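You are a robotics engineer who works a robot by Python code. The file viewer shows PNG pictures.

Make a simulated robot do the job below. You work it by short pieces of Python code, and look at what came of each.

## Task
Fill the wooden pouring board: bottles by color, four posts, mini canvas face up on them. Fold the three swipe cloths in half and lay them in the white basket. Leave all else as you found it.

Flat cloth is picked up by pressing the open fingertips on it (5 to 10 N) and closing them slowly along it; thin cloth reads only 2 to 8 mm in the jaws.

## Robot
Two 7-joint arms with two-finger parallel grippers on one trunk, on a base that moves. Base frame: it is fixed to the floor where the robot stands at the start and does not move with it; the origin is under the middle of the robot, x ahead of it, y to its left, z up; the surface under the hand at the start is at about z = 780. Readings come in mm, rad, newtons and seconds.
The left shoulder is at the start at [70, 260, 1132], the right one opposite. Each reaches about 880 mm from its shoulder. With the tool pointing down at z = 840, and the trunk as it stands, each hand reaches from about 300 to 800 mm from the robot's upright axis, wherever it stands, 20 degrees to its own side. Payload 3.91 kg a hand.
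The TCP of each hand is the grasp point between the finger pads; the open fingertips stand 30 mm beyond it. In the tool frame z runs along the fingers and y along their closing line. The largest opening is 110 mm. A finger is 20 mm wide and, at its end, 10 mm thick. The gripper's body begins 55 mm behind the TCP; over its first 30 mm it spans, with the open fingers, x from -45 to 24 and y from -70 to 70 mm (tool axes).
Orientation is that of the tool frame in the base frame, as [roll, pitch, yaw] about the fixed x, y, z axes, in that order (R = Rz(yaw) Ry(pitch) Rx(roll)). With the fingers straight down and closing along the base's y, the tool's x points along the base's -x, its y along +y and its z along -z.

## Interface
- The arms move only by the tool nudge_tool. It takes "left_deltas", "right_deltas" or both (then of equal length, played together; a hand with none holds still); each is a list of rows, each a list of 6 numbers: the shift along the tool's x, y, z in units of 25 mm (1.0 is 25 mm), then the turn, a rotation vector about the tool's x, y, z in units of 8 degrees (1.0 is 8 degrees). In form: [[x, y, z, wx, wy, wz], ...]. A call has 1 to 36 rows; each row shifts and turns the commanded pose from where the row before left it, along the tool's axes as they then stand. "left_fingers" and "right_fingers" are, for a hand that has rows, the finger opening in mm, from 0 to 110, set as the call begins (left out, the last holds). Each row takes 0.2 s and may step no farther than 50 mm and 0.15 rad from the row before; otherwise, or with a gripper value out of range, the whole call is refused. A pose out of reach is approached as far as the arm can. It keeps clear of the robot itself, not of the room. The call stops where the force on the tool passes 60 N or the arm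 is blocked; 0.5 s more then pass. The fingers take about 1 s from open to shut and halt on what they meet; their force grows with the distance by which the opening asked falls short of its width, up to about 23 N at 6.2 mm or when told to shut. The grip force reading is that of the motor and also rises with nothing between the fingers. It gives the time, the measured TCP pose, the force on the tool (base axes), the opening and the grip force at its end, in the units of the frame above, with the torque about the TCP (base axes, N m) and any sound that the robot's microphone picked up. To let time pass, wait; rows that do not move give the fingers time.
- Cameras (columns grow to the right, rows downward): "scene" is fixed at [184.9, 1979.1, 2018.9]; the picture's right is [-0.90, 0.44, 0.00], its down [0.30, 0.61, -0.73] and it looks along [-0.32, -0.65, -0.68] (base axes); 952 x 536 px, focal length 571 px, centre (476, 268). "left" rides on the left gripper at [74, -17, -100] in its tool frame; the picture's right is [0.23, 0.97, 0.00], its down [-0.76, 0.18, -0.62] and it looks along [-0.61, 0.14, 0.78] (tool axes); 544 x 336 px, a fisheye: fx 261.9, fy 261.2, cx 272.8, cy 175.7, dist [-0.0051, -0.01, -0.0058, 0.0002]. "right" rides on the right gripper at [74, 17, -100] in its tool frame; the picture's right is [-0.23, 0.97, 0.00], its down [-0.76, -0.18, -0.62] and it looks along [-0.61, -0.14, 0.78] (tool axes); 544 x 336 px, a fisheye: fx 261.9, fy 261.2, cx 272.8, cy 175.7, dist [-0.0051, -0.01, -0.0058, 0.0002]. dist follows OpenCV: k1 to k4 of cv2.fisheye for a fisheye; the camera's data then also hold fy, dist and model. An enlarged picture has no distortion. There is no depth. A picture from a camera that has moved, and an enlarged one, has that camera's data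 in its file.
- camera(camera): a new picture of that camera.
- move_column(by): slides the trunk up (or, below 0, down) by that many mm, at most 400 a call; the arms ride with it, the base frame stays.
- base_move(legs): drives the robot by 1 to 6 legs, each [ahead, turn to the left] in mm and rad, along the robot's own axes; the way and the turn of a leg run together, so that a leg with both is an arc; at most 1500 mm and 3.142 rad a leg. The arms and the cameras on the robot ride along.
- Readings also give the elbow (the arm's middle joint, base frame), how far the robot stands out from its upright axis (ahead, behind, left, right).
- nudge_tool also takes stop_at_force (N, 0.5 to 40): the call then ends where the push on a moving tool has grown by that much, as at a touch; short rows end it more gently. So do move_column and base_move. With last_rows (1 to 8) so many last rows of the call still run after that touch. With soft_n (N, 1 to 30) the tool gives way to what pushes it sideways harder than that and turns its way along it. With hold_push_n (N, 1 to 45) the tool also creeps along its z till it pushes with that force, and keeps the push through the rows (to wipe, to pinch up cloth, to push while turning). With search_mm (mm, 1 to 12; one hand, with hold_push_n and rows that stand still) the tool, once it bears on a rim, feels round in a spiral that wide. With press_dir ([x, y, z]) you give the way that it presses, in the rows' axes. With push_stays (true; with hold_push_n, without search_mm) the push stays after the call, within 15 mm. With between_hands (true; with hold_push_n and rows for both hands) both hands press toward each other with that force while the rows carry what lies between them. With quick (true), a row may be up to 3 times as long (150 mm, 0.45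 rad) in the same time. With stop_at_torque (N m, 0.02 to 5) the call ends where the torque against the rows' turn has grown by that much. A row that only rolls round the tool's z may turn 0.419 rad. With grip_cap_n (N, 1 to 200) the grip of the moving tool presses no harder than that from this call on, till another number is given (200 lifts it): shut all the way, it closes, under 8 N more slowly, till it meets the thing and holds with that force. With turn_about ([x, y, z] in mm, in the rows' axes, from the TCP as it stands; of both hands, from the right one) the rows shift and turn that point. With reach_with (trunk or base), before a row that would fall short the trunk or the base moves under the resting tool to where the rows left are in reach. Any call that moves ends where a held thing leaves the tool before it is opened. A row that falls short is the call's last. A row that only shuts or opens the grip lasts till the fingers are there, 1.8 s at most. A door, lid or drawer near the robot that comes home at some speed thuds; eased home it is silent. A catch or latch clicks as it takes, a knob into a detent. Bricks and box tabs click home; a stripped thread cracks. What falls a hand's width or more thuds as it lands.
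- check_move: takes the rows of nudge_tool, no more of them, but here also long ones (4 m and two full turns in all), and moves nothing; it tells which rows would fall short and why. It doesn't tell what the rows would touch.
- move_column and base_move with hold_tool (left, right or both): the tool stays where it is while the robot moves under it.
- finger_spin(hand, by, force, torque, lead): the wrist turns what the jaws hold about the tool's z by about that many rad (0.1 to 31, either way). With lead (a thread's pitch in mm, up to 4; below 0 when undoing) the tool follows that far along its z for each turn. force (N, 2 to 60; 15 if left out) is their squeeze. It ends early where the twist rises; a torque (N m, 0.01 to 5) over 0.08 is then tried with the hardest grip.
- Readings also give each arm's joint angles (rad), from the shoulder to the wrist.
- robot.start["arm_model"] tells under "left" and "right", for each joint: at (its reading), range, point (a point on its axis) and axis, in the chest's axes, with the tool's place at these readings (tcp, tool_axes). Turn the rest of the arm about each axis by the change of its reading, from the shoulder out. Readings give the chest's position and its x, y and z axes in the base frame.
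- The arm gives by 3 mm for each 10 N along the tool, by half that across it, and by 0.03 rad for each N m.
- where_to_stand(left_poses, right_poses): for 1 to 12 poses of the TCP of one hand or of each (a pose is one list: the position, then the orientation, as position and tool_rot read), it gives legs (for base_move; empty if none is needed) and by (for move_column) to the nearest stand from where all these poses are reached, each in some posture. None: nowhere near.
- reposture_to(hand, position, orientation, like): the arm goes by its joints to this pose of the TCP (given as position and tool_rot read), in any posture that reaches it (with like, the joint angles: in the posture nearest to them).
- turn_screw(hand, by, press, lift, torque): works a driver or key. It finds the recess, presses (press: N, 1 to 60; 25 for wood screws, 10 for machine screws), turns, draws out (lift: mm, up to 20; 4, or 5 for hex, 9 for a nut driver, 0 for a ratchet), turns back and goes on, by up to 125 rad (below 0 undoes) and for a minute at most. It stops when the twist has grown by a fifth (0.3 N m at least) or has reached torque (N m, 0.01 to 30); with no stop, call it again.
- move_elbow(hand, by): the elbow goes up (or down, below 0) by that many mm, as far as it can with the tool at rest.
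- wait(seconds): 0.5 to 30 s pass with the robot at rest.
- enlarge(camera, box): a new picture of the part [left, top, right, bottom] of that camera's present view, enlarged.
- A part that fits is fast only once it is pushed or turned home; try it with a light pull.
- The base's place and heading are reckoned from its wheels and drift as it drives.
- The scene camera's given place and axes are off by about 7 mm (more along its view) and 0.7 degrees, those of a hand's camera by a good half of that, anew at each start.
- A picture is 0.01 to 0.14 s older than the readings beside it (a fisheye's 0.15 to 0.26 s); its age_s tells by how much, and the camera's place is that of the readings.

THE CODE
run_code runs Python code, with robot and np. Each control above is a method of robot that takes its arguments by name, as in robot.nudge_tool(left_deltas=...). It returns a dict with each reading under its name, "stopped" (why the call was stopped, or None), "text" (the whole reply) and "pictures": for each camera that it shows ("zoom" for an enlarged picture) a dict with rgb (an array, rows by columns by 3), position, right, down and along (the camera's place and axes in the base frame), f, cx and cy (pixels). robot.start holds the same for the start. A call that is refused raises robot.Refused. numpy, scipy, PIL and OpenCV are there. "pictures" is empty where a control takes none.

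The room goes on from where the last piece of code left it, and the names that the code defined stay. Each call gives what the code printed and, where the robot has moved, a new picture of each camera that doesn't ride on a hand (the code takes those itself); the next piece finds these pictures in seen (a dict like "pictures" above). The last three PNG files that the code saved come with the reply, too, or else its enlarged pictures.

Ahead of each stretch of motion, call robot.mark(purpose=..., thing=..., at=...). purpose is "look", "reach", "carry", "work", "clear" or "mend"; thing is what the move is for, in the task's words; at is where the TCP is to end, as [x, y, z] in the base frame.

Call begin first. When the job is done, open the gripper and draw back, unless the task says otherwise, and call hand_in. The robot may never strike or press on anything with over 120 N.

Request:
begin()

```text
The code runs in /workdir/runs/start0.
clock: 0.0
left_position: [419.2, 474.5, 994.0]
left_tool_rot: [-3.142, 0.0, -3.142]
left_force: [0.0, 0.0, 0.0]
left_wrist_torque: [0.0, 0.0, 0.0]
left_gripper_width: 110.0
left_gripper_force: 0.0
left_joint angles: [-0.445, 2.238, 0.314, 2.019, -1.098, 0.435, 2.382]
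left_elbow: [201.0, 551.0, 1338.0]
right_position: [386.3, 9.1, 987.4]
right_tool_rot: [-3.142, 0.0, -3.14]
right_force: [0.0, 0.0, 0.0]
right_wrist_torque: [0.0, 0.0, 0.0]
right_gripper_width: 110.0
right_gripper_force: 0.2
right_joint angles: [2.066, -0.007, -1.707, 1.99, -1.232, 0.393, -2.683]
right_elbow: [405.0, -227.0, 1308.0]
trunk travel left (down, up): [-642.0, 298.0]
robot x, y, heading: [-3.0, -0.8, -0.001]
stands out: [480.0, 280.0, 640.0, 320.0]
chest position: [0.2, 0.2, 1132.1]
chest axes: [[1.0, 0.0, -0.0001], [0.0, 1.0, -0.0002], [0.0001, 0.0002, 1.0]]
at 0 s; pictures: scene
```

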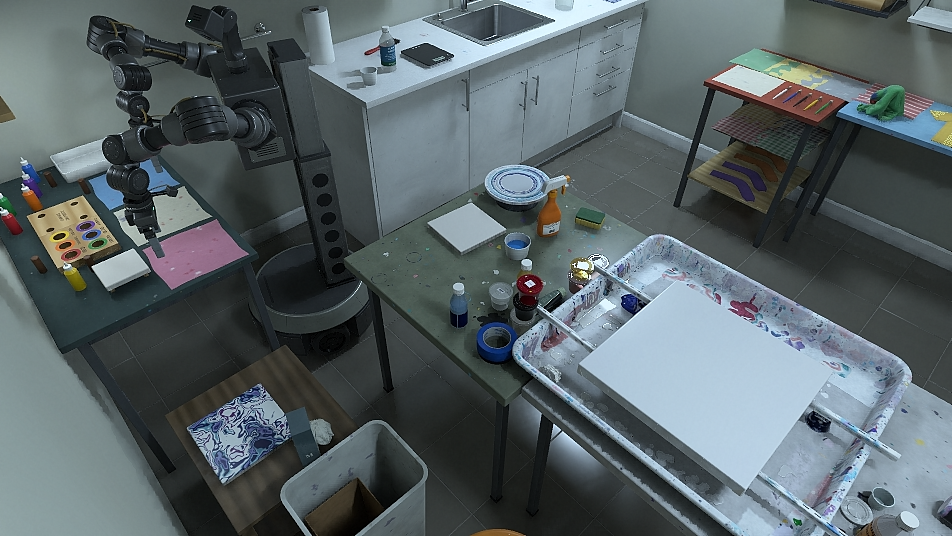

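```python
from PIL import Image
import numpy as np, cv2, json
def save(p,name,scale=1):
    im=Image.fromarray(np.asarray(p['rgb']).astype(np.uint8))
    if scale!=1: im=im.resize((int(im.width*scale),int(im.height*scale)),Image.LANCZOS)
    im.save(name)
r=robot.enlarge(camera='scene',box=[0,120,270,320])
print(r['text']); z0=r['pictures']['zoom']; print({k:v for k,v in z0.items() if k!='rgb'}, z0['rgb'].shape)
save(z0,'z0.png')
L0=robot.camera(camera='left')['pictures']['left']; R0=robot.camera(camera='right')['pictures']['right']
save(L0,'L0.png',2); save(R0,'R0.png',2)
print({k:v for k,v in L0.items() if k!='rgb'})
print({k:v for k,v in robot.start.items() if k not in('pictures','text')})
```

```text
2.68 times; it has an f, cx and cy of its own
{'position': array([ 184.9, 1979.1, 2018.9]), 'right': array([-0.896,  0.444,  0.   ]), 'down': array([ 0.3037,  0.613 , -0.7294]), 'along': array([-0.3238, -0.6535, -0.6841]), 'f': 1530.1, 'cx': 1275.7, 'cy': 396.6, 'age_s': 0.08} (536, 952, 3)
{'position': array([ 345.5,  457.2, 1093.7]), 'right': array([-0.2271,  0.9738, -0.0016]), 'down': array([0.7616, 0.1786, 0.623 ]), 'along': array([ 0.6071,  0.1402, -0.7822]), 'f': 261.9, 'cx': 272.8, 'cy': 175.7, 'fy': 261.2, 'dist': array([-0.0051, -0.01  , -0.0058,  0.0002]), 'model': 'fisheye', 'age_s': 0.17}
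{'stopped': None, 'clock': 0.0, 'left_position': [419.2, 474.5, 994.0], 'left_tool_rot': [-3.142, 0.0, -3.142], 'left_force': [0.0, 0.0, 0.0], 'left_wrist_torque': [0.0, 0.0, 0.0], 'left_gripper_width': 110.0, 'left_gripper_force': 0.0, 'left_joint angles': [-0.445, 2.238, 0.314, 2.019, -1.098, 0.435, 2.382], 'left_elbow': [201.0, 551.0, 1338.0], 'right_position': [386.3, 9.1, 987.4], 'right_tool_rot': [-3.142, 0.0, -3.14], 'right_force': [0.0, 0.0, 0.0], 'right_wrist_torque': [0.0, 0.0, 0.0], 'right_gripper_width': 110.0, 'right_gripper_force': 0.2, 'right_joint angles': [2.066, -0.007, -1.707, 1.99, -1.232, 0.393, -2.683], 'right_elbow': [405.0, -227.0, 1308.0], 'trunk travel left (down, up)': [-642.0, 298.0], 'robot x, y, heading': [-3.0, -0.8, -0.001], 'stands out': [480.0, 280.0, 640.0, 320.0], 'chest position': [0.2, 0.2, 1132.1], 'chest axes': [[1.0, 0.0, -0.0001], [0.0, 1.0, -0.0002], [0.0001, 0.0002, 1.0]], 'arm_model': {'left': {'at': [-0.44488, 2.23786, 0.31381, 2.01987, -1.09746, 0.43389, 2.38185], 'range': [[-1.15192, 2.96706], [-0.40143, 2.56563], [-2.56563, 2.56563], [0.03491, 2.51327], [-1.46608, 1.46608], [-2.00713, 2.00713], [-3.00197, 3.00197]], 'point': [[69.8, 187.5, 0.1], [69.8, 259.9, 0.1], [100.1, 349.1, 63.6], [200.4, 551.2, 205.6], [395.3, 451.5, 122.6], [418.9, 474.0, 52.2], [418.9, 474.0, -2.8]], 'axis': [[0.0, -1.0, -0.0002], [0.9027, 0.0001, -0.4303], [-0.2662, -0.7855, -0.5587], [-0.0429, 0.5887, -0.8072], [-0.6579, -0.6247, -0.4206], [-0.6887, 0.725, 0.0005], [0.0002, -0.0005, 1.0]], 'slides': [False, False, False, False, False, False, False], 'tcp': [418.9, 474.1, -137.8], 'tool_axes': [[-1.0, 0.0, 0.0002], [0.0, 1.0, 0.0005], [-0.0002, 0.0005, -1.0]]}, 'right': {'at': [2.06577, -0.00768, -1.70676, 1.99002, -1.23273, 0.3934, -2.68187], 'range':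 [[-1.15192, 2.96706], [-0.40143, 2.56563], [-2.56563, 2.56563], [0.03491, 2.51327], [-1.46608, 1.46608], [-2.00713, 2.00713], [-3.00197, 3.00197]], 'point': [[69.8, -188.0, 0.0], [69.8, -260.4, 0.0], [169.7, -259.6, 54.0], [404.6, -226.9, 176.0], [359.4, -4.8, 117.0], [386.0, 8.5, 45.4], [386.0, 8.5, -9.6]], 'axis': [[0.0, -1.0, -0.0002], [0.4751, 0.0002, -0.8799], [0.8799, 0.0075, 0.4751], [-0.4716, 0.1354, 0.8713], [0.8272, 0.4102, 0.384], [-0.4445, 0.8958, 0.0008], [0.0002, 0.001, -1.0]], 'slides': [False, False, False, False, False, False, False], 'tcp': [386.0, 8.6, -144.6], 'tool_axes': [[-1.0, -0.0009, -0.0002], [-0.0009, 1.0, 0.001], [0.0002, 0.001, -1.0]]}}}
at 0 s; pictures: z0.png, L0.png, R0.png
```

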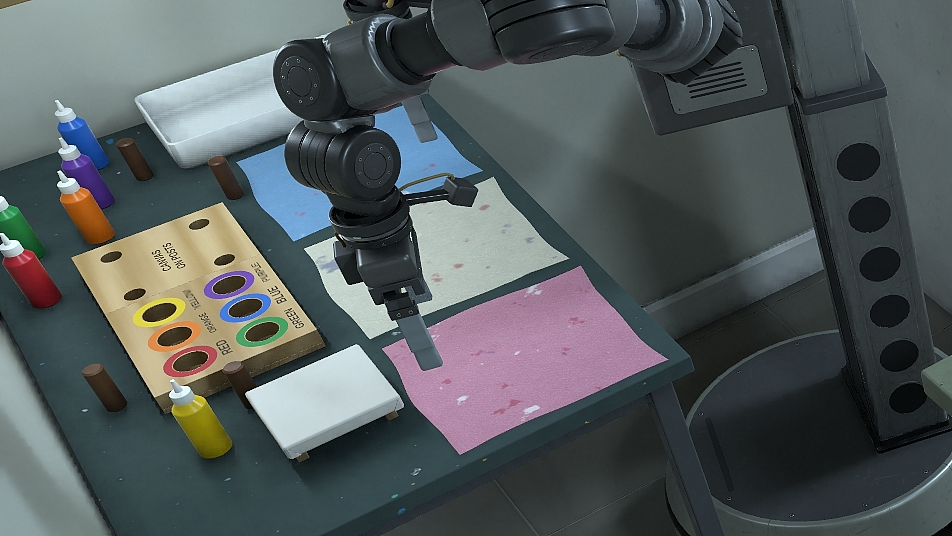

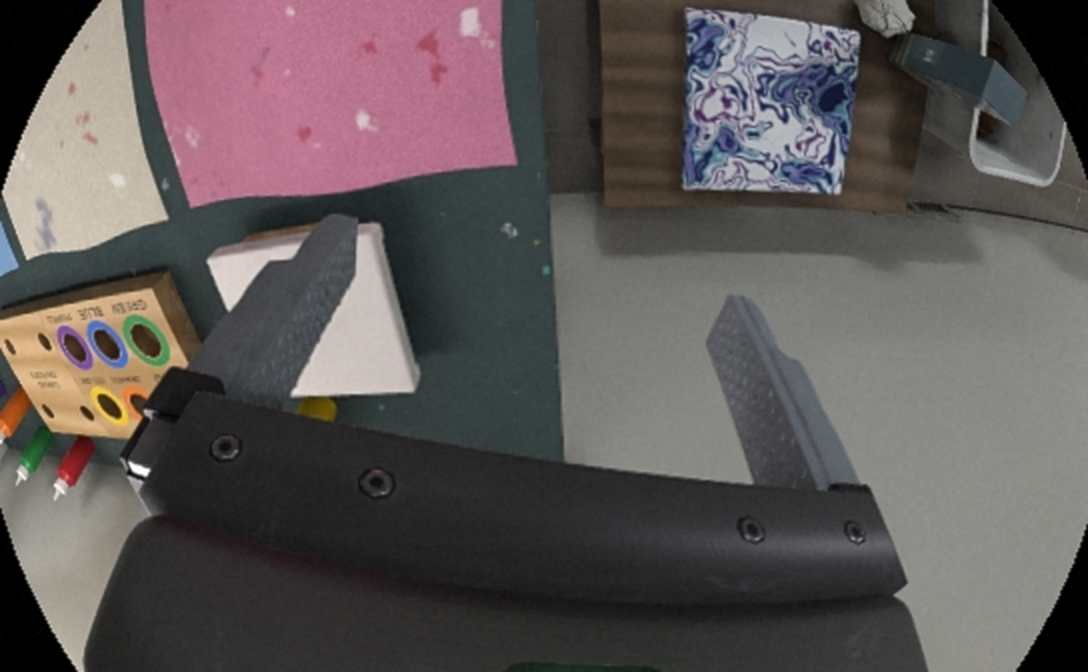

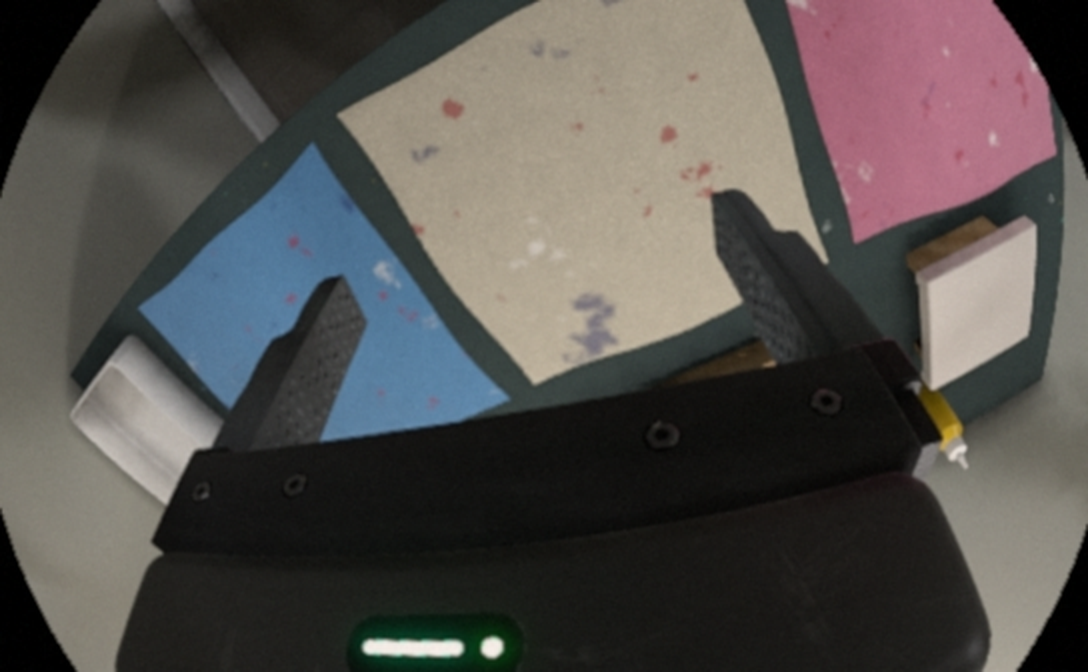

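```python
def zoom(cam,box,name):
    z=robot.enlarge(camera=cam,box=box)['pictures']['zoom']; save(z,name); return z
z1=zoom('scene',[0,185,160,275],'z1.png')
z2=zoom('scene',[10,220,170,310],'z2.png')
z3=zoom('scene',[0,125,160,215],'z3.png')
for z in (z1,z2,z3): print({k:v for k,v in z.items() if k!='rgb'})
```

```text
{'position': array([ 184.9, 1979.1, 2018.9]), 'right': array([-0.896,  0.444,  0.   ]), 'down': array([ 0.3037,  0.613 , -0.7294]), 'along': array([-0.3238, -0.6535, -0.6841]), 'f': 3397.0, 'cx': 2832.2, 'cy': 494.1, 'age_s': 0.08}
{'position': array([ 184.9, 1979.1, 2018.9]), 'right': array([-0.896,  0.444,  0.   ]), 'down': array([ 0.3037,  0.613 , -0.7294]), 'along': array([-0.3238, -0.6535, -0.6841]), 'f': 3397.0, 'cx': 2772.7, 'cy': 285.9, 'age_s': 0.08}
{'position': array([ 184.9, 1979.1, 2018.9]), 'right': array([-0.896,  0.444,  0.   ]), 'down': array([ 0.3037,  0.613 , -0.7294]), 'along': array([-0.3238, -0.6535, -0.6841]), 'f': 3397.0, 'cx': 2832.2, 'cy': 851.1, 'age_s': 0.08}
at 0 s; pictures: z1.png, z2.png, z3.png
```

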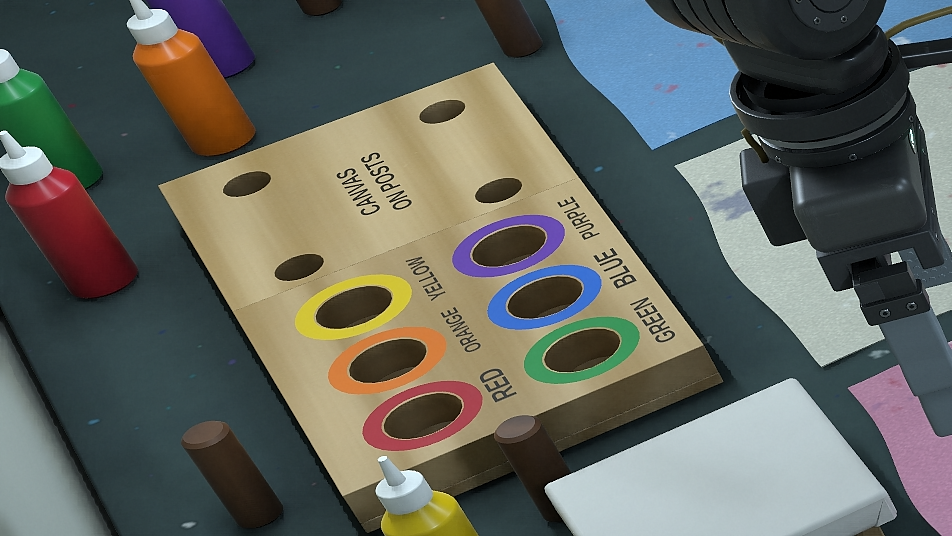

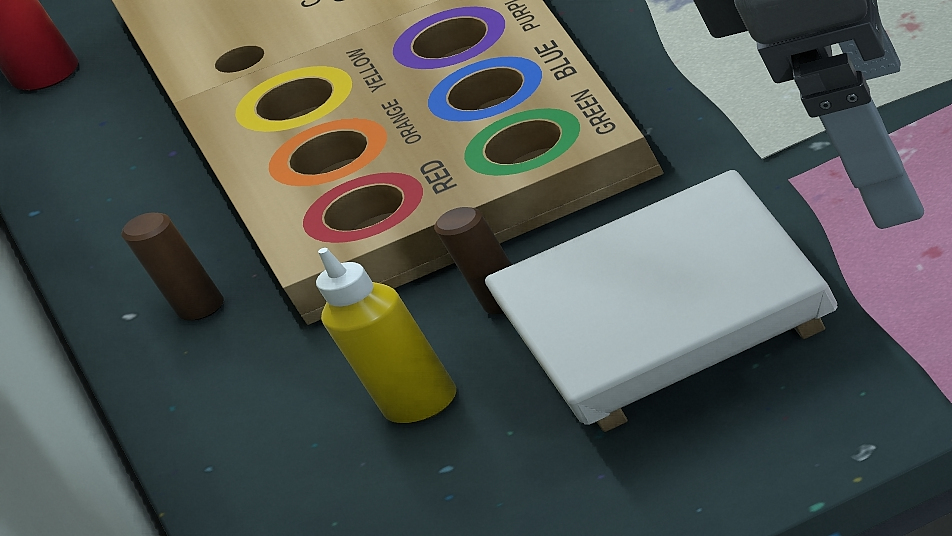

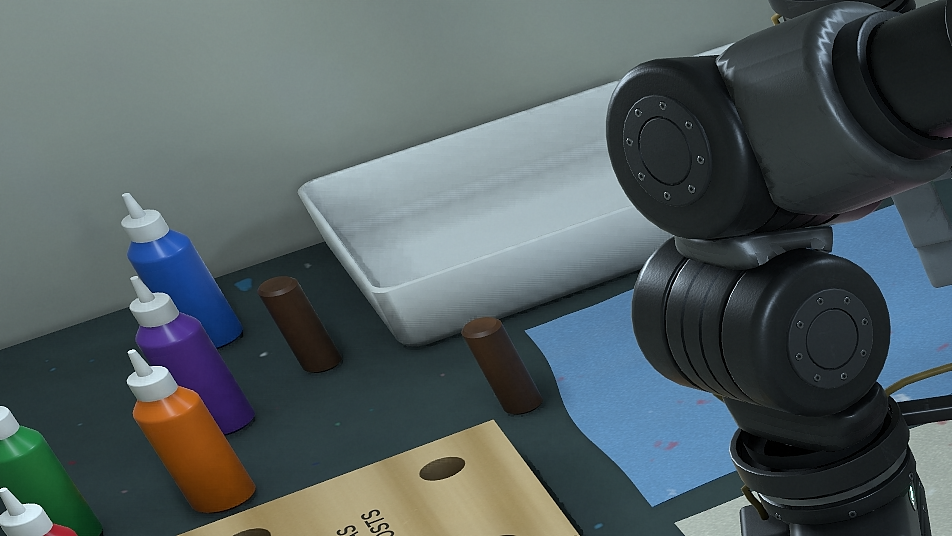

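```python
from scipy.spatial.transform import Rotation as Rot
np.set_printoptions(precision=1,suppress=True,linewidth=160)
def ray(p,u,v):
    if p.get('model')=='fisheye':
        K=np.array([[p['f'],0,p['cx']],[0,p['fy'],p['cy']],[0,0,1.]])
        xd=np.array([(u-p['cx'])/p['f'],(v-p['cy'])/p['fy']]); td=np.linalg.norm(xd); k=p['dist']
        t=td
        for _ in range(20):
            t=td/(1+k[0]*t**2+k[1]*t**4+k[2]*t**6+k[3]*t**8)
        a=xd/max(td,1e-9)*np.sin(t)
        d=a[0]*np.array(p['right'])+a[1]*np.array(p['down'])+np.cos(t)*np.array(p['along'])
    else:
        d=(u-p['cx'])/p['f']*np.array(p['right'])+(v-p['cy'])/p.get('fy',p['f'])*np.array(p['down'])+np.array(p['along'])
    return np.array(p['position'],float),d/np.linalg.norm(d)
def bp(p,u,v,z):
    o,d=ray(p,u,v); return o+d*(z-o[2])/d[2]
def proj(p,X):
    X=np.atleast_2d(np.array(X,float)); d=X-np.array(p['position'])
    x=d@np.array(p['right']);y=d@np.array(p['down']);z=d@np.array(p['along'])
    if p.get('model')=='fisheye':
        r=np.hypot(x,y);t=np.arctan2(r,z);k=p['dist']
        td=t*(1+k[0]*t**2+k[1]*t**4+k[2]*t**6+k[3]*t**8)
        return np.c_[p['cx']+p['f']*td*x/r,p['cy']+p['fy']*td*y/r]
    return np.c_[p['cx']+p['f']*x/z,p['cy']+p.get('fy',p['f'])*y/z]
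def tri(obs):
    A=np.zeros((3,3));b=np.zeros(3)
    for p,u,v in obs:
        o,d=ray(p,u,v);M=np.eye(3)-np.outer(d,d);A+=M;b+=M@o
    X=np.linalg.solve(A,b)
    return X,[round(float(np.linalg.norm(np.cross(X-ray(p,u,v)[0],ray(p,u,v)[1]))),1) for p,u,v in obs]
for n,(u,v) in dict(pinkA=(384,347),pinkB=(582,266),pinkC=(668,359),pinkD=(460,454),crA=(305,248),crB=(494,177),crC=(567,259),crD=(370,338),blA=(236,162),blC=(482,172),blD=(294,240),tabC=(692,357)).items():
    print(n,bp(z0,u,v,780))
print('hand L')
for n,(u,v) in dict(pinkA=(190,206),pinkD=(517,164),crD=(168,218)).items(): print(n,bp(L0,u/2,v/2,780))
print('hand R')
for n,(u,v) in dict(pinkA=(855,243),pinkD=(1057,152),crD=(829,263),crA=(534,384),crB=(337,116),blC=(313,143),blB=(139,307),blD=(510,398)).items(): print(n,bp(R0,u/2,v/2,780))
print(tri([(L0,95,103),(R0,427.5,121.5)]),tri([(L0,258.5,82),(R0,528.5,76)]),tri([(L0,84,109),(R0,414.5,131.5)]))
print(proj(z0,[[419.2,474.5+60,964],[419.2,474.5-60,964],[386.3,9.1+60,957.4],[386.3,9.1-60,957.4]]))
```

```text
pinkA [538.5 230.6 780. ]
pinkB [297.5 171.8 780. ]
pinkC [230.6 407.8 780. ]
pinkD [472.7 469.  780. ]
crA [619.5 -30.4 780. ]
crB [378.1 -91.3 780. ]
crC [312.9 147.8 780. ]
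crD [552.9 204.7 780. ]
blA [ 701.2 -292.3  780. ]
blC [ 391.9 -111.7  780. ]
blD [632.1 -56.  780. ]
tabC [203.8 417.  780. ]
hand L
pinkA [514.1 223.5 780. ]
pinkD [448.6 462.6 780. ]
crD [526.8 198.9 780. ]
hand R
pinkA [503.8 213.2 780. ]
pinkD [436.  451.1 780. ]
crD [517.6 191.5 780. ]
crA [581.9 -46.4 780. ]
crB [ 343.8 -112.1  780. ]
blC [ 354.7 -134.4  780. ]
blB [ 420.8 -370.5  780. ]
blD [592.5 -69.1 780. ]
(array([513.8, 219.2, 771.9]), [4.2, 4.2]) (array([444.9, 463. , 773. ]), [5.7, 5.7]) (array([526.1, 195.7, 773.8]), [3.7, 3.7])
[[456.4 353.3]
 [446.  287.9]
 [451.4 127.8]
 [442.9  81.8]]
at 0 s; pictures: none, as the robot has not moved
```

```python
zl1=zoom('left',[0,120,130,260],'zl1.png')
zl2=zoom('left',[70,70,270,230],'zl2.png')
zr1=zoom('right',[20,40,280,260],'zr1.png')
for z in (zl1,zl2,zr1): print({k:v for k,v in z.items() if k!='rgb'},z['rgb'].shape)
```

```text
{'position': array([ 345.5,  457.2, 1093.7]), 'right': array([-0.2,  1. , -0. ]), 'down': array([0.8, 0.2, 0.6]), 'along': array([ 0.6,  0.1, -0.8]), 'f': 214.6, 'cx': 460.0, 'cy': 83.6, 'age_s': 0.17} (544, 544, 3)
{'position': array([ 345.5,  457.2, 1093.7]), 'right': array([-0.2,  1. , -0. ]), 'down': array([0.8, 0.2, 0.6]), 'along': array([ 0.6,  0.1, -0.8]), 'f': 507.3, 'cx': 549.3, 'cy': 346.4, 'age_s': 0.17} (544, 544, 3)
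{'position': array([ 312.8,   25.9, 1087.2]), 'right': array([ 0.2,  1. , -0. ]), 'down': array([ 0.8, -0.2,  0.6]), 'along': array([ 0.6, -0.1, -0.8]), 'f': 202.3, 'cx': 433.7, 'cy': 433.7, 'age_s': 0.2} (544, 544, 3)
at 0 s; pictures: zl1.png, zl2.png, zr1.png
```

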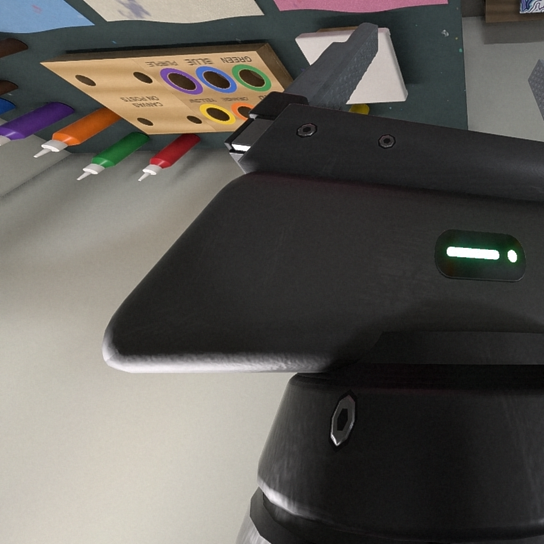

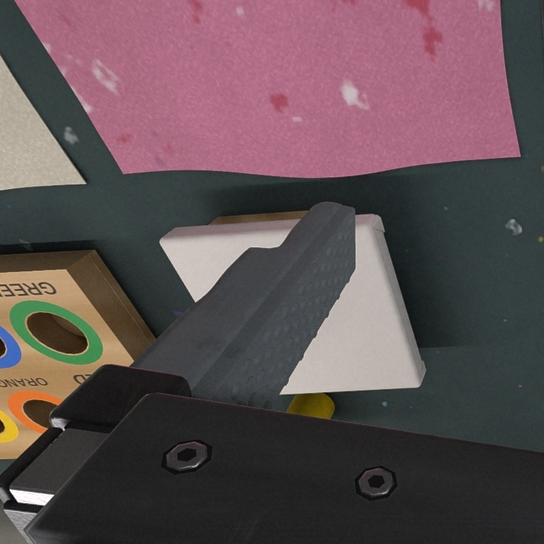

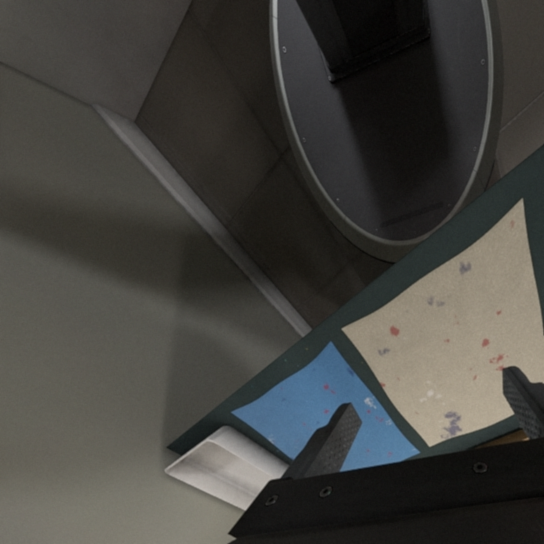

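```python
np.set_printoptions(precision=2,suppress=True,linewidth=160)
zl3=zoom('left',[0,135,95,225],'zl3.png')
zl4=zoom('left',[130,95,200,165],'zl4.png')
zl5=zoom('left',[340,135,410,205],'zl5.png')
for z in (zl3,zl4,zl5): print({k:v for k,v in z.items() if k!='rgb'},z['rgb'].shape)
save(zl3,'zl3.png',2)
```

```text
{'position': array([ 345.5,  457.2, 1093.7]), 'right': array([-0.23,  0.97, -0.  ]), 'down': array([0.76, 0.18, 0.62]), 'along': array([ 0.61,  0.14, -0.78]), 'f': 504.9, 'cx': 954.0, 'cy': 256.0, 'age_s': 0.17} (544, 544, 3)
{'position': array([ 345.5,  457.2, 1093.7]), 'right': array([-0.23,  0.97, -0.  ]), 'down': array([0.76, 0.18, 0.62]), 'along': array([ 0.61,  0.14, -0.78]), 'f': 1564.5, 'cx': 990.4, 'cy': 585.3, 'age_s': 0.17} (544, 544, 3)
{'position': array([ 345.5,  457.2, 1093.7]), 'right': array([-0.23,  0.97, -0.  ]), 'down': array([0.76, 0.18, 0.62]), 'along': array([ 0.61,  0.14, -0.78]), 'f': 1688.5, 'cx': -443.3, 'cy': 313.7, 'age_s': 0.17} (544, 544, 3)
at 0 s; pictures: zl4.png, zl5.png, zl3.png
```

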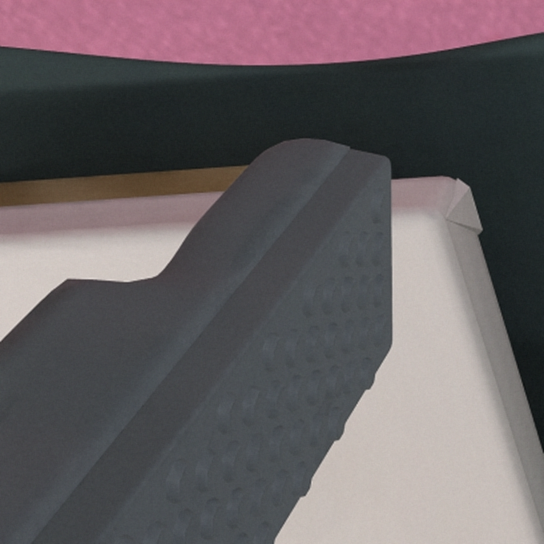

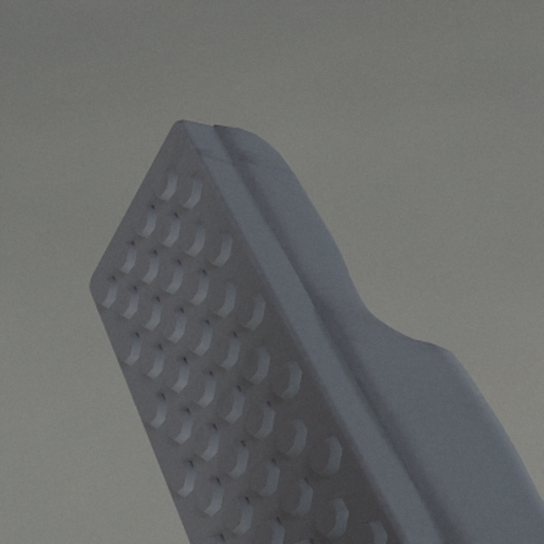

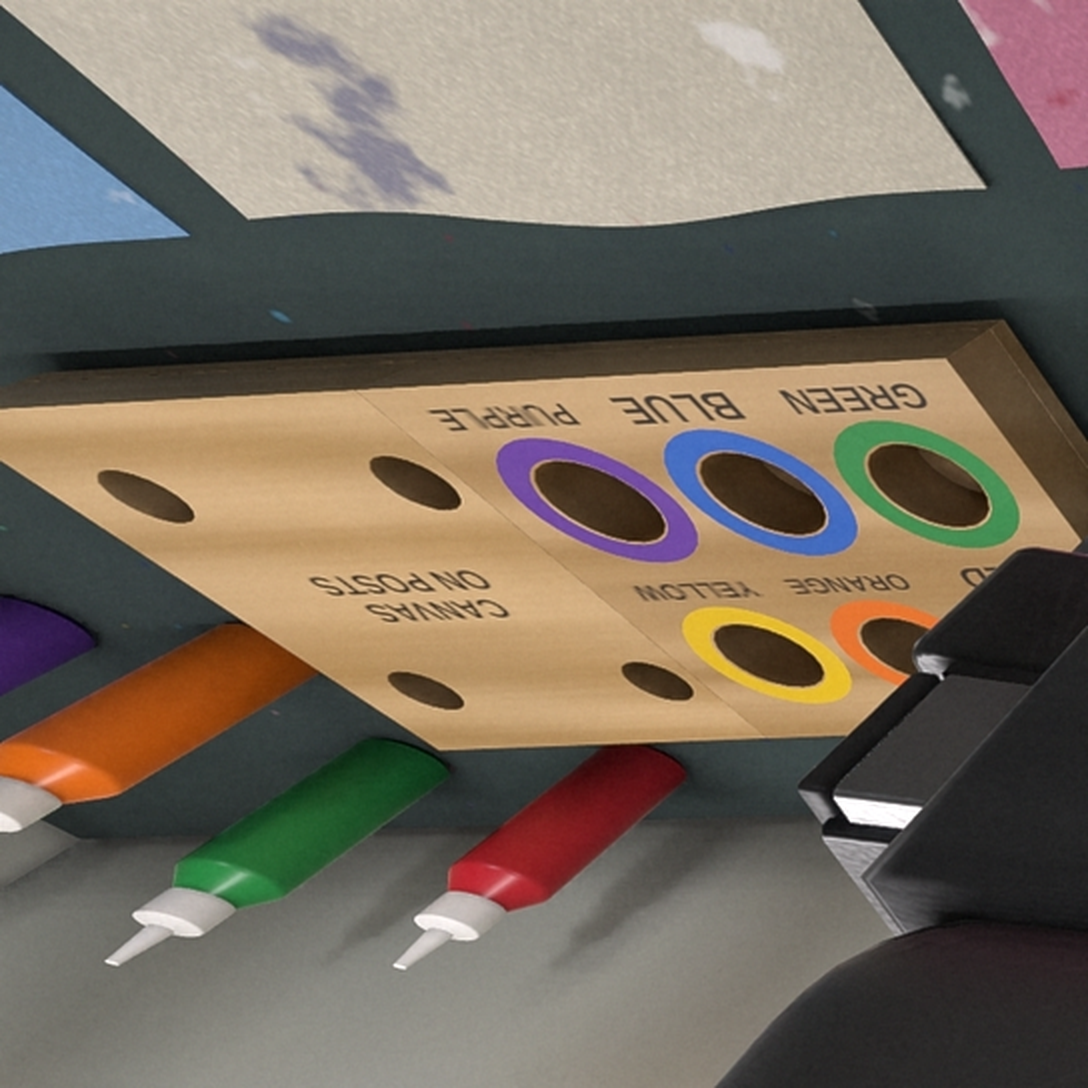

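```python
zr4=zoom('right',[135,125,205,195],'zr4.png')
zr5=zoom('right',[340,80,410,150],'zr5.png')
z4=zoom('scene',[100,210,260,300],'z4.png')
for z in (zr4,zr5,z4): print({k:v for k,v in z.items() if k!='rgb'},z['rgb'].shape)
```

```text
{'position': array([ 312.8,   25.9, 1087.2]), 'right': array([ 0.23,  0.97, -0.  ]), 'down': array([ 0.76, -0.18,  0.62]), 'along': array([ 0.61, -0.14, -0.78]), 'f': 1667.3, 'cx': 985.7, 'cy': 385.5, 'age_s': 0.2} (544, 544, 3)
{'position': array([ 312.8,   25.9, 1087.2]), 'right': array([ 0.23,  0.97, -0.  ]), 'down': array([ 0.76, -0.18,  0.62]), 'along': array([ 0.61, -0.14, -0.78]), 'f': 1557.7, 'cx': -410.6, 'cy': 684.2, 'age_s': 0.2} (544, 544, 3)
{'position': array([ 184.9, 1979.1, 2018.9]), 'right': array([-0.9 ,  0.44,  0.  ]), 'down': array([ 0.3 ,  0.61, -0.73]), 'along': array([-0.32, -0.65, -0.68]), 'f': 3397.0, 'cx': 2237.2, 'cy': 345.4, 'age_s': 0.08} (536, 952, 3)
at 0 s; pictures: zr4.png, zr5.png, z4.png
```

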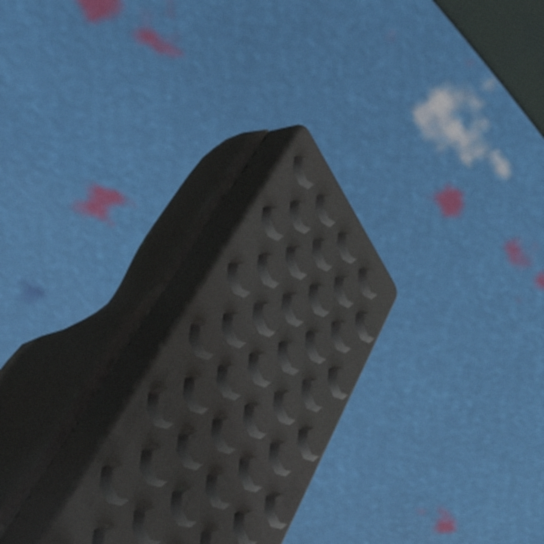

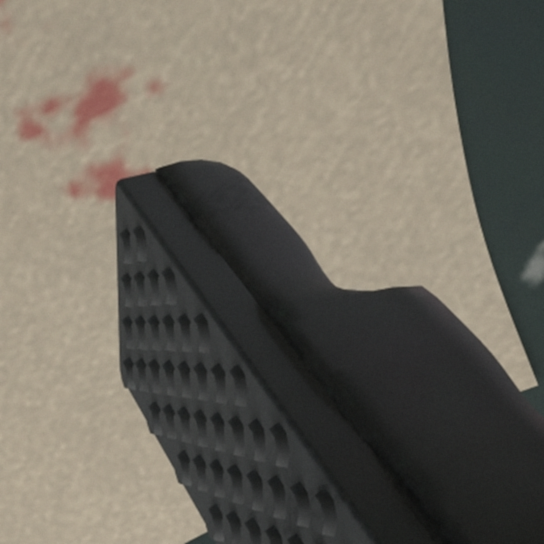

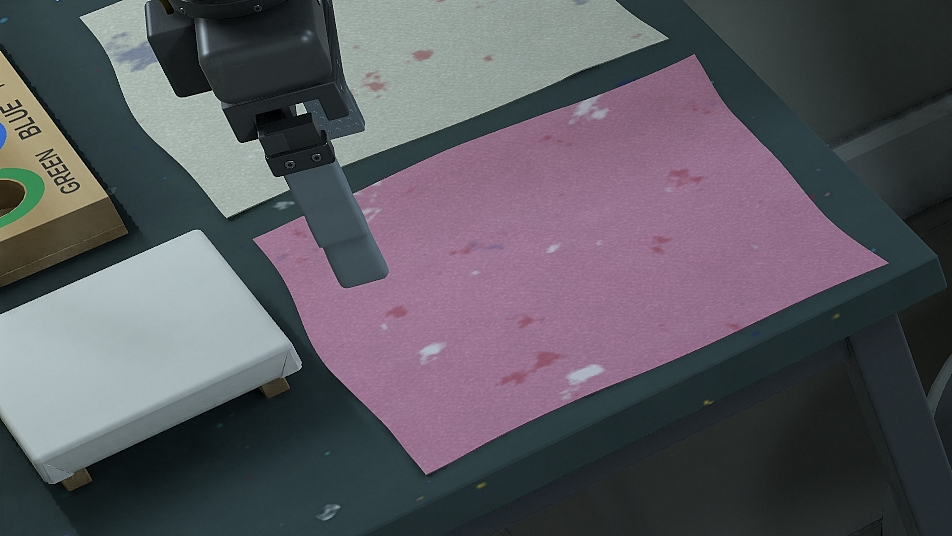

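```python
z5=zoom('scene',[70,140,230,230],'z5.png')
zr6=zoom('right',[395,70,544,240],'zr6.png'); save(zr6,'zr6.png',2)
zr7=zoom('right',[30,45,200,260],'zr7.png'); save(zr7,'zr7.png',2)
for z in (z5,zr6,zr7): print({k:v for k,v in z.items() if k!='rgb'},z['rgb'].shape)
```

```text
{'position': array([ 184.9, 1979.1, 2018.9]), 'right': array([-0.9 ,  0.44,  0.  ]), 'down': array([ 0.3 ,  0.61, -0.73]), 'along': array([-0.32, -0.65, -0.68]), 'f': 3397.0, 'cx': 2415.7, 'cy': 761.9, 'age_s': 0.08} (536, 952, 3)
{'position': array([ 312.8,   25.9, 1087.2]), 'right': array([ 0.23,  0.97, -0.  ]), 'down': array([ 0.76, -0.18,  0.62]), 'along': array([ 0.61, -0.14, -0.78]), 'f': 209.5, 'cx': 94.5, 'cy': 449.1, 'age_s': 0.2} (544, 544, 3)
{'position': array([ 312.8,   25.9, 1087.2]), 'right': array([ 0.23,  0.97, -0.  ]), 'down': array([ 0.76, -0.18,  0.62]), 'along': array([ 0.61, -0.14, -0.78]), 'f': 384.8, 'cx': 647.4, 'cy': 345.8, 'age_s': 0.2} (544, 544, 3)
at 0 s; pictures: z5.png, zr6.png, zr7.png
```

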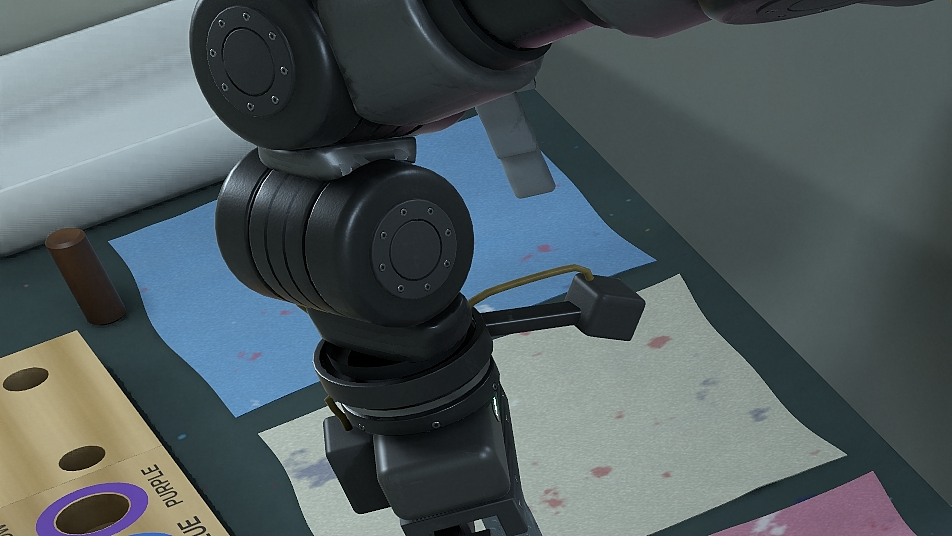

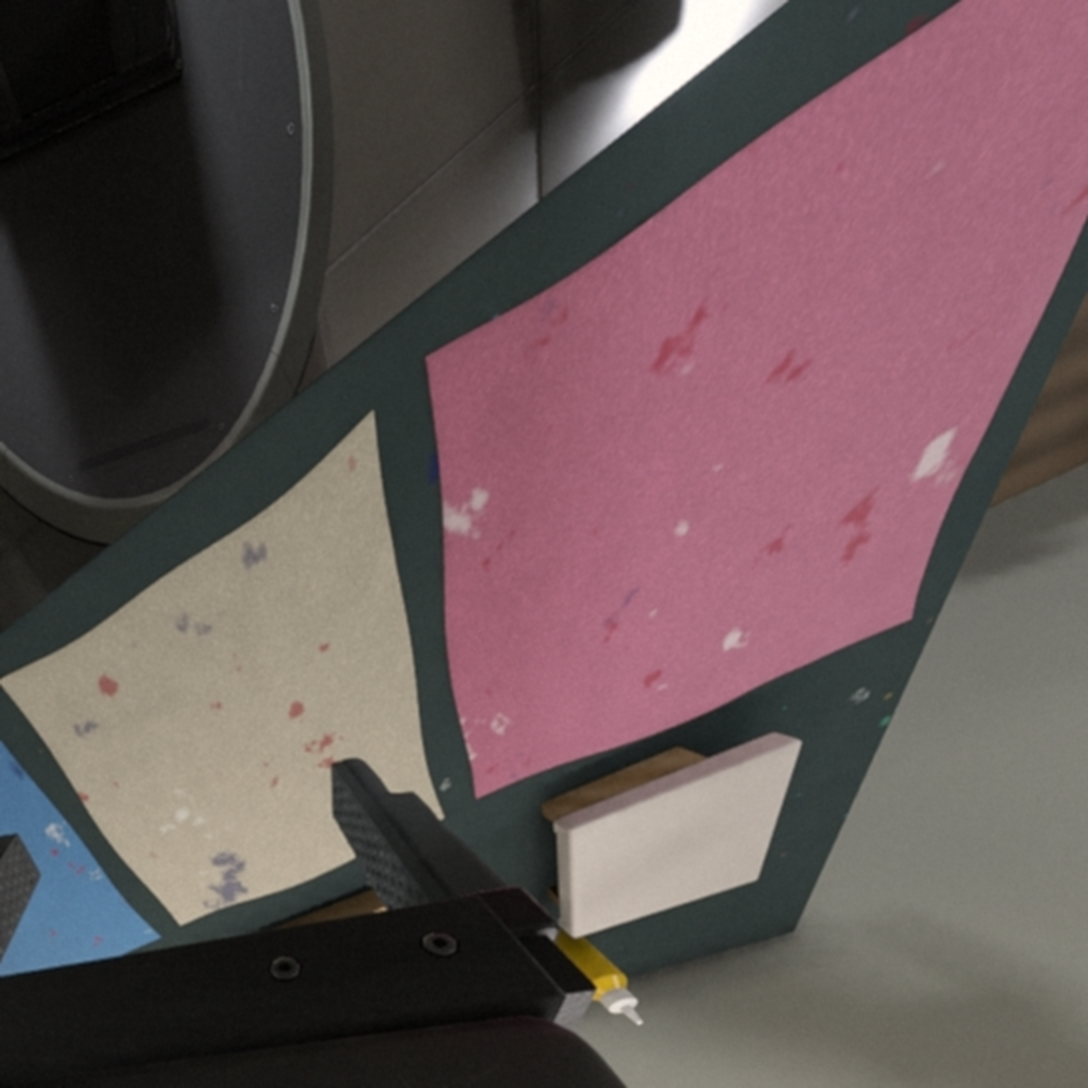

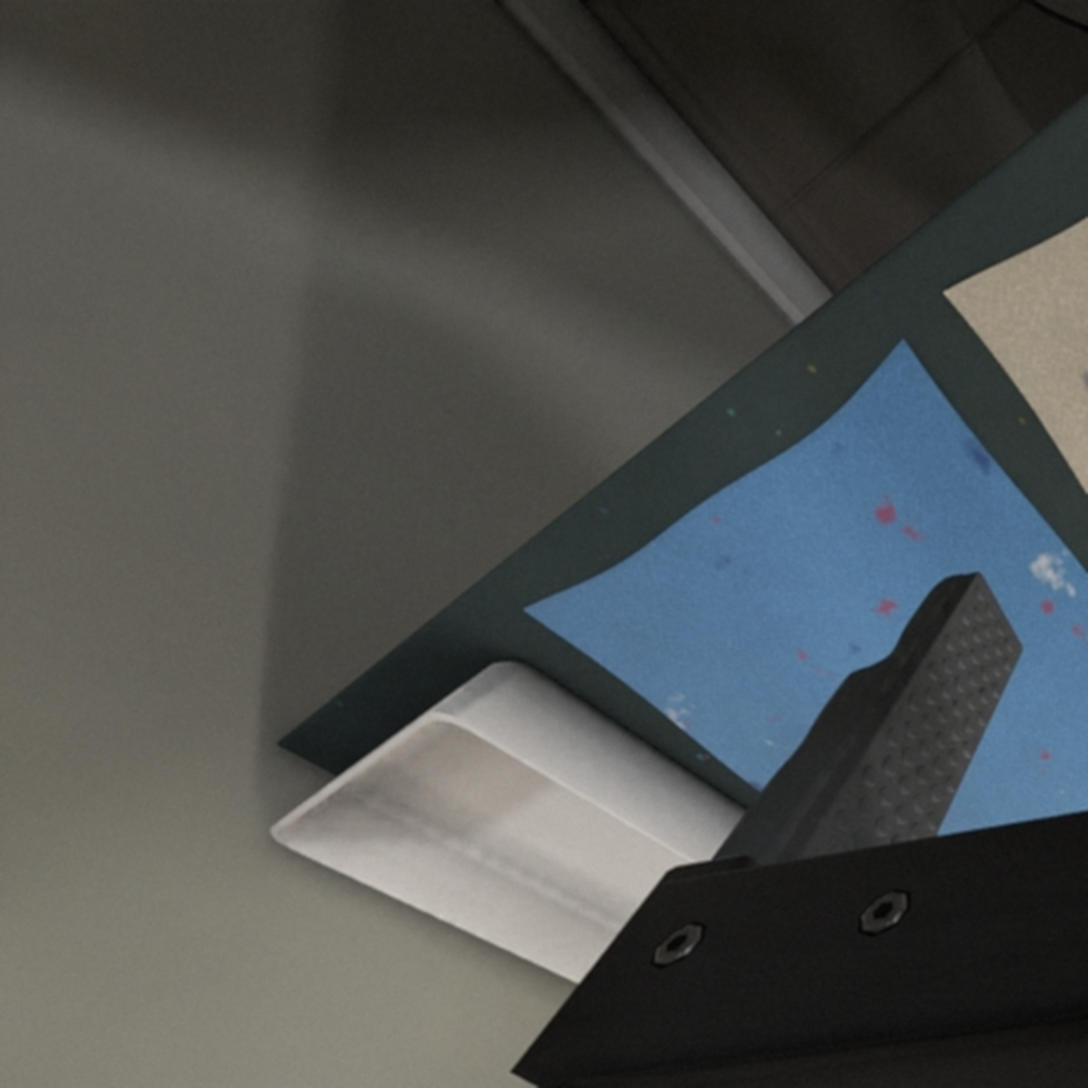

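```python
from scipy.optimize import least_squares
for z in (z0,z1,z2,z3,z4,z5): z['cam']='scene'
for z in (L0,zl1,zl2,zl3,zl4,zl5): z['cam']='left'
for z in (R0,zr1,zr4,zr5,zr6,zr7): z['cam']='right'
CAL={c:np.zeros(6) for c in ('scene','left','right')}
def corr(p,cal=None):
    c=(cal or CAL)[p['cam']]
    A=np.array([p['right'],p['down'],p['along']],float).T
    U,_,Vt=np.linalg.svd(A);A=U@Vt
    A2=A@Rot.from_rotvec(np.radians(c[3:])).as_matrix()
    q=dict(p);q['position']=np.array(p['position'])+A@c[:3];q['right'],q['down'],q['along']=A2.T
    return q
def RM(rpy): return Rot.from_euler('xyz',rpy).as_matrix()
S=robot.start
OBS=[] # (name,pic,u,v,sigma_px)
def ob(n,*l,s=1.2):
    for p,u,v in l: OBS.append((n,p,u,v,s))
ob('t_pinkA',(z4,253,239),(zl2,123,173),(zr6,238,398.5),(zl3,529.5,84))
ob('t_pinkB',(z4,695,55),(z5,873,471),(zr6,213,178.5))
ob('t_pinkC',(z4,888,263))
ob('t_pinkD',(z4,427,474),(zl2,520,156),(zr6,456,309))
ob('t_crA',(z4,80,18),(z5,258,434),(zl3,124,109.5),(zr6,90.5,462))
ob('t_crB',(z5,680,274),(zr7,471.5,146))
ob('t_crC',(z4,668,38),(z5,846,455),(zr6,186.5,205))
ob('t_crD',(z4,227,217),(zl2,86,183),(zl3,493.5,94),(zr6,222,409))
ob('t_blA',(z5,108,240),(z3,525,330))
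ob('t_blB',(zr7,262,304.5))
ob('t_blC',(z5,656,260),(zr7,452,169.5))
ob('t_blD',(z5,235,416),(zl3,95,118),(zr6,80,468.5))
ob('b_cNL',(z1,703,345),(zl3,473.5,179)); ob('b_cFR',(z1,159,185),(zl3,220.5,375)); ob('b_cNR',(z1,494,63)); ob('b_cFL',(z1,344,495))
ob('b_green',(z1,582,350),(zl3,463,242.5)); ob('b_blue',(z1,545,297),(zl3,381,246.5)); ob('b_purple',(z1,509,245),(zl3,299,250))
ob('b_yellow',(z1,353,307),(zl3,384,327)); ob('b_orange',(z1,387,360)); ob('b_red',(z1,422,415))
ob('b_h1',(z1,498,190),(zl3,207.5,241.5)); ob('b_h2',(z1,442,111),(zl3,73,248)); ob('b_h3',(z1,299,267),(zl3,328.5,340.5)); ob('b_h4',(z1,247,184),(zl3,212.5,345.5))
ob('n_red',(z1,4,132),(zl3,200,483)); ob('n_green',(zl3,56,481.5)); ob('n_yellow',(z2,324,250),(zr6,320.5,511))
ob('n_orange',(z3,132,351)); ob('n_purple',(z3,135,278)); ob('n_blue',(z3,127,195))
FIX=[] # (hand pos, R, toolpoint fn, pic,u,v,s)
PL,RL=np.array(S['left_position']),RM([np.pi,0,np.pi]);PR,RR=np.array(S['right_position']),RM([np.pi,0,-3.1405])
def fx(P,R,sx,sy,p,u,v,s): FIX.append((P,R,sx,sy,p,u,v,s))
fx(PL,RL,1,-1,zl4,390,157,4);fx(PL,RL,-1,-1,zl4,392,348,4);fx(PL,RL,1,1,zl5,180,119,4);fx(PL,RL,-1,1,zl5,88,288,4)
fx(PR,RR,1,-1,zr4,303,124,4);fx(PR,RR,-1,-1,zr4,398,292,4);fx(PR,RR,1,1,zr5,115,181,4);fx(PR,RR,-1,1,zr5,121,383,4)
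KNOWN=[(PL+RL@[0,62,29.5],z4,366,283,3),(PR+RR@[0,62,29.5],z5,537,194,3)]
PTS={};G=dict(t=781.,b=815.,n=920.,fw=10.,fy=55.,fz=30.)
GP=dict(t=(781,6),b=(815,50),n=(920,80),fw=(10,1),fy=(55,0.7),fz=(30,0.7))
def solve(verbose=True):
    global CAL,G
    names=sorted({o[0] for o in OBS});gk=list(G)
    for n in names:
        if n not in PTS:
            o=[o for o in OBS if o[0]==n]
            if n[0] in G: PTS[n]=bp(corr(o[0][1]),o[0][2],o[0][3],G[n[0]])
            else: PTS[n]=tri([(corr(a[1]),a[2],a[3]) for a in o])[0]
    x0=np.r_[CAL['scene'],CAL['left'],CAL['right'],[G[k] for k in gk],np.ravel([PTS[n] for n in names])]
    def un(x):
        cal=dict(scene=x[:6],left=x[6:12],right=x[12:18]);g=dict(zip(gk,x[18:18+len(gk)]));P=dict(zip(names,x[18+len(gk):].reshape(-1,3)));return cal,g,P
    def res(x,det=False):
        cal,g,P=un(x);r=[];cache={};lab=[]
        def C(p):
            if id(p) not in cache: cache[id(p)]=corr(p,cal)
            return cache[id(p)]
        for n,p,u,v,s in OBS: r+=list((proj(C(p),P[n])[0]-[u,v])/s);lab+=[(n,p['cam'])]*2
        for Pp,R,sx,sy,p,u,v,s in FIX: r+=list((proj(C(p),Pp+R@[sx*g['fw'],sy*g['fy'],g['fz']])[0]-[u,v])/s);lab+=[('fing',p['cam'])]*2
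        for X,p,u,v,s in KNOWN: r+=list((proj(C(p),X)[0]-[u,v])/s);lab+=[('known',p['cam'])]*2
        if det: return r,lab
        for n in names:
            if n[0] in g: r.append((P[n][2]-g[n[0]])/0.6)
        r+=list(cal['scene']/[6,6,9,.5,.5,.5])+list(cal['left']/[3,3,4,.3,.3,.3])+list(cal['right']/[3,3,4,.3,.3,.3])
        r+=[(g[k]-GP[k][0])/GP[k][1] for k in gk]
        return np.array(r)
    s=least_squares(res,x0,loss='soft_l1',f_scale=2)
    CAL,G,P=un(s.x);PTS.update(P)
    sd=np.sqrt(np.diag(np.linalg.inv(s.jac.T@s.jac)));cs,gs,Ps=un(sd)
    if verbose:
        print('cost',s.cost,len(s.fun))
        for c in CAL: print(c,CAL[c],'+-',cs[c])
        print({k:(round(G[k],1),round(gs[k],1)) for k in G})
        for n in names: print(n,PTS[n],Ps[n])
        r,lab=res(s.x,True);print([(l,round(a,1)) for a,l in zip(r,lab) if abs(a)>2])
solve()
```

```text
cost 12.17342042778894 204
scene [ 1.42 -2.12 -2.16  0.51  0.69 -0.18] +- [4.06 3.51 5.8  0.11 0.11 0.12]
left [ 1.53 -0.87 -2.03  0.21 -0.29 -0.05] +- [0.38 0.63 1.28 0.17 0.11 0.09]
right [ 5.98  3.87 -2.17 -0.25  0.08  0.18] +- [0.53 0.71 1.26 0.21 0.16 0.12]
{'t': (np.float64(781.4), np.float64(1.4)), 'b': (np.float64(809.1), np.float64(1.6)), 'n': (np.float64(886.0), np.float64(1.6)), 'fw': (np.float64(9.9), np.float64(0.2)), 'fy': (np.float64(55.7), np.float64(0.5)), 'fz': (np.float64(29.8), np.float64(0.7))}
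b_blue [649.63 105.45 809.06] [1.41 1.56 1.65]
b_cFL [744.33 240.17 809.11] [1.67 1.98 1.69]
b_cFR [ 846.62 -103.16  809.25] [2.01 2.4  1.69]
b_cNL [573.08 189.85 809.23] [1.2  1.3  1.64]
b_cNR [ 674.85 -154.3   809.11] [1.62 2.65 1.69]
b_green [632.12 164.48 809.01] [1.35 1.39 1.64]
b_h1 [672.82 -13.79 809.13] [1.52 1.93 1.67]
b_h2 [ 702.27 -113.34  809.12] [1.64 2.27 1.68]
b_h3 [772.16  16.19 809.12] [1.76 1.94 1.66]
b_h4 [801.69 -83.43 809.16] [1.87 2.28 1.68]
b_orange [726.63 128.13 809.11] [1.62 2.13 1.69]
b_purple [667.24  45.55 809.06] [1.48 1.75 1.66]
b_red [709.09 187.16 809.11] [1.57 2.01 1.69]
b_yellow [744.23  68.77 808.96] [1.67 1.77 1.66]
n_blue [ 844.23 -379.54  886.05] [2.07 3.69 1.71]
n_green [ 908.75 -179.52  886.05] [4.28 4.58 1.71]
n_orange [ 829.95 -185.37  886.05] [1.9  3.11 1.71]
n_purple [ 833.6  -271.96  886.05] [1.97 3.35 1.71]
n_red [883.26 -62.94 886.02] [1.98 2.32 1.65]
n_yellow [692.16 328.91 886.07] [1.38 1.45 1.54]
t_blA [ 668.61 -304.5   781.37] [1.66 2.75 1.49]
t_blB [ 426.02 -369.61  781.37] [1.79 3.5  1.49]
t_blC [ 359.01 -129.62  781.43] [1.09 1.43 1.5 ]
t_blD [602.23 -64.47 781.32] [1.38 1.78 1.47]
t_crA [590.41 -40.29 781.27] [1.29 1.65 1.47]
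t_crB [ 347.46 -106.99  781.37] [1.06 1.32 1.49]
t_crC [280.86 133.28 781.31] [0.91 1.   1.4 ]
t_crD [523.88 198.16 781.73] [1.07 0.94 1.44]
t_pinkA [512.14 222.27 781.17] [1.04 0.88 1.43]
t_pinkB [269.13 156.59 781.22] [0.9  0.99 1.39]
t_pinkC [202.56 396.71 781.37] [1.07 1.72 1.49]
t_pinkD [445.13 461.49 781.56] [0.94 0.74 1.42]
[]
at 0 s; pictures: none, as the robot has not moved
```

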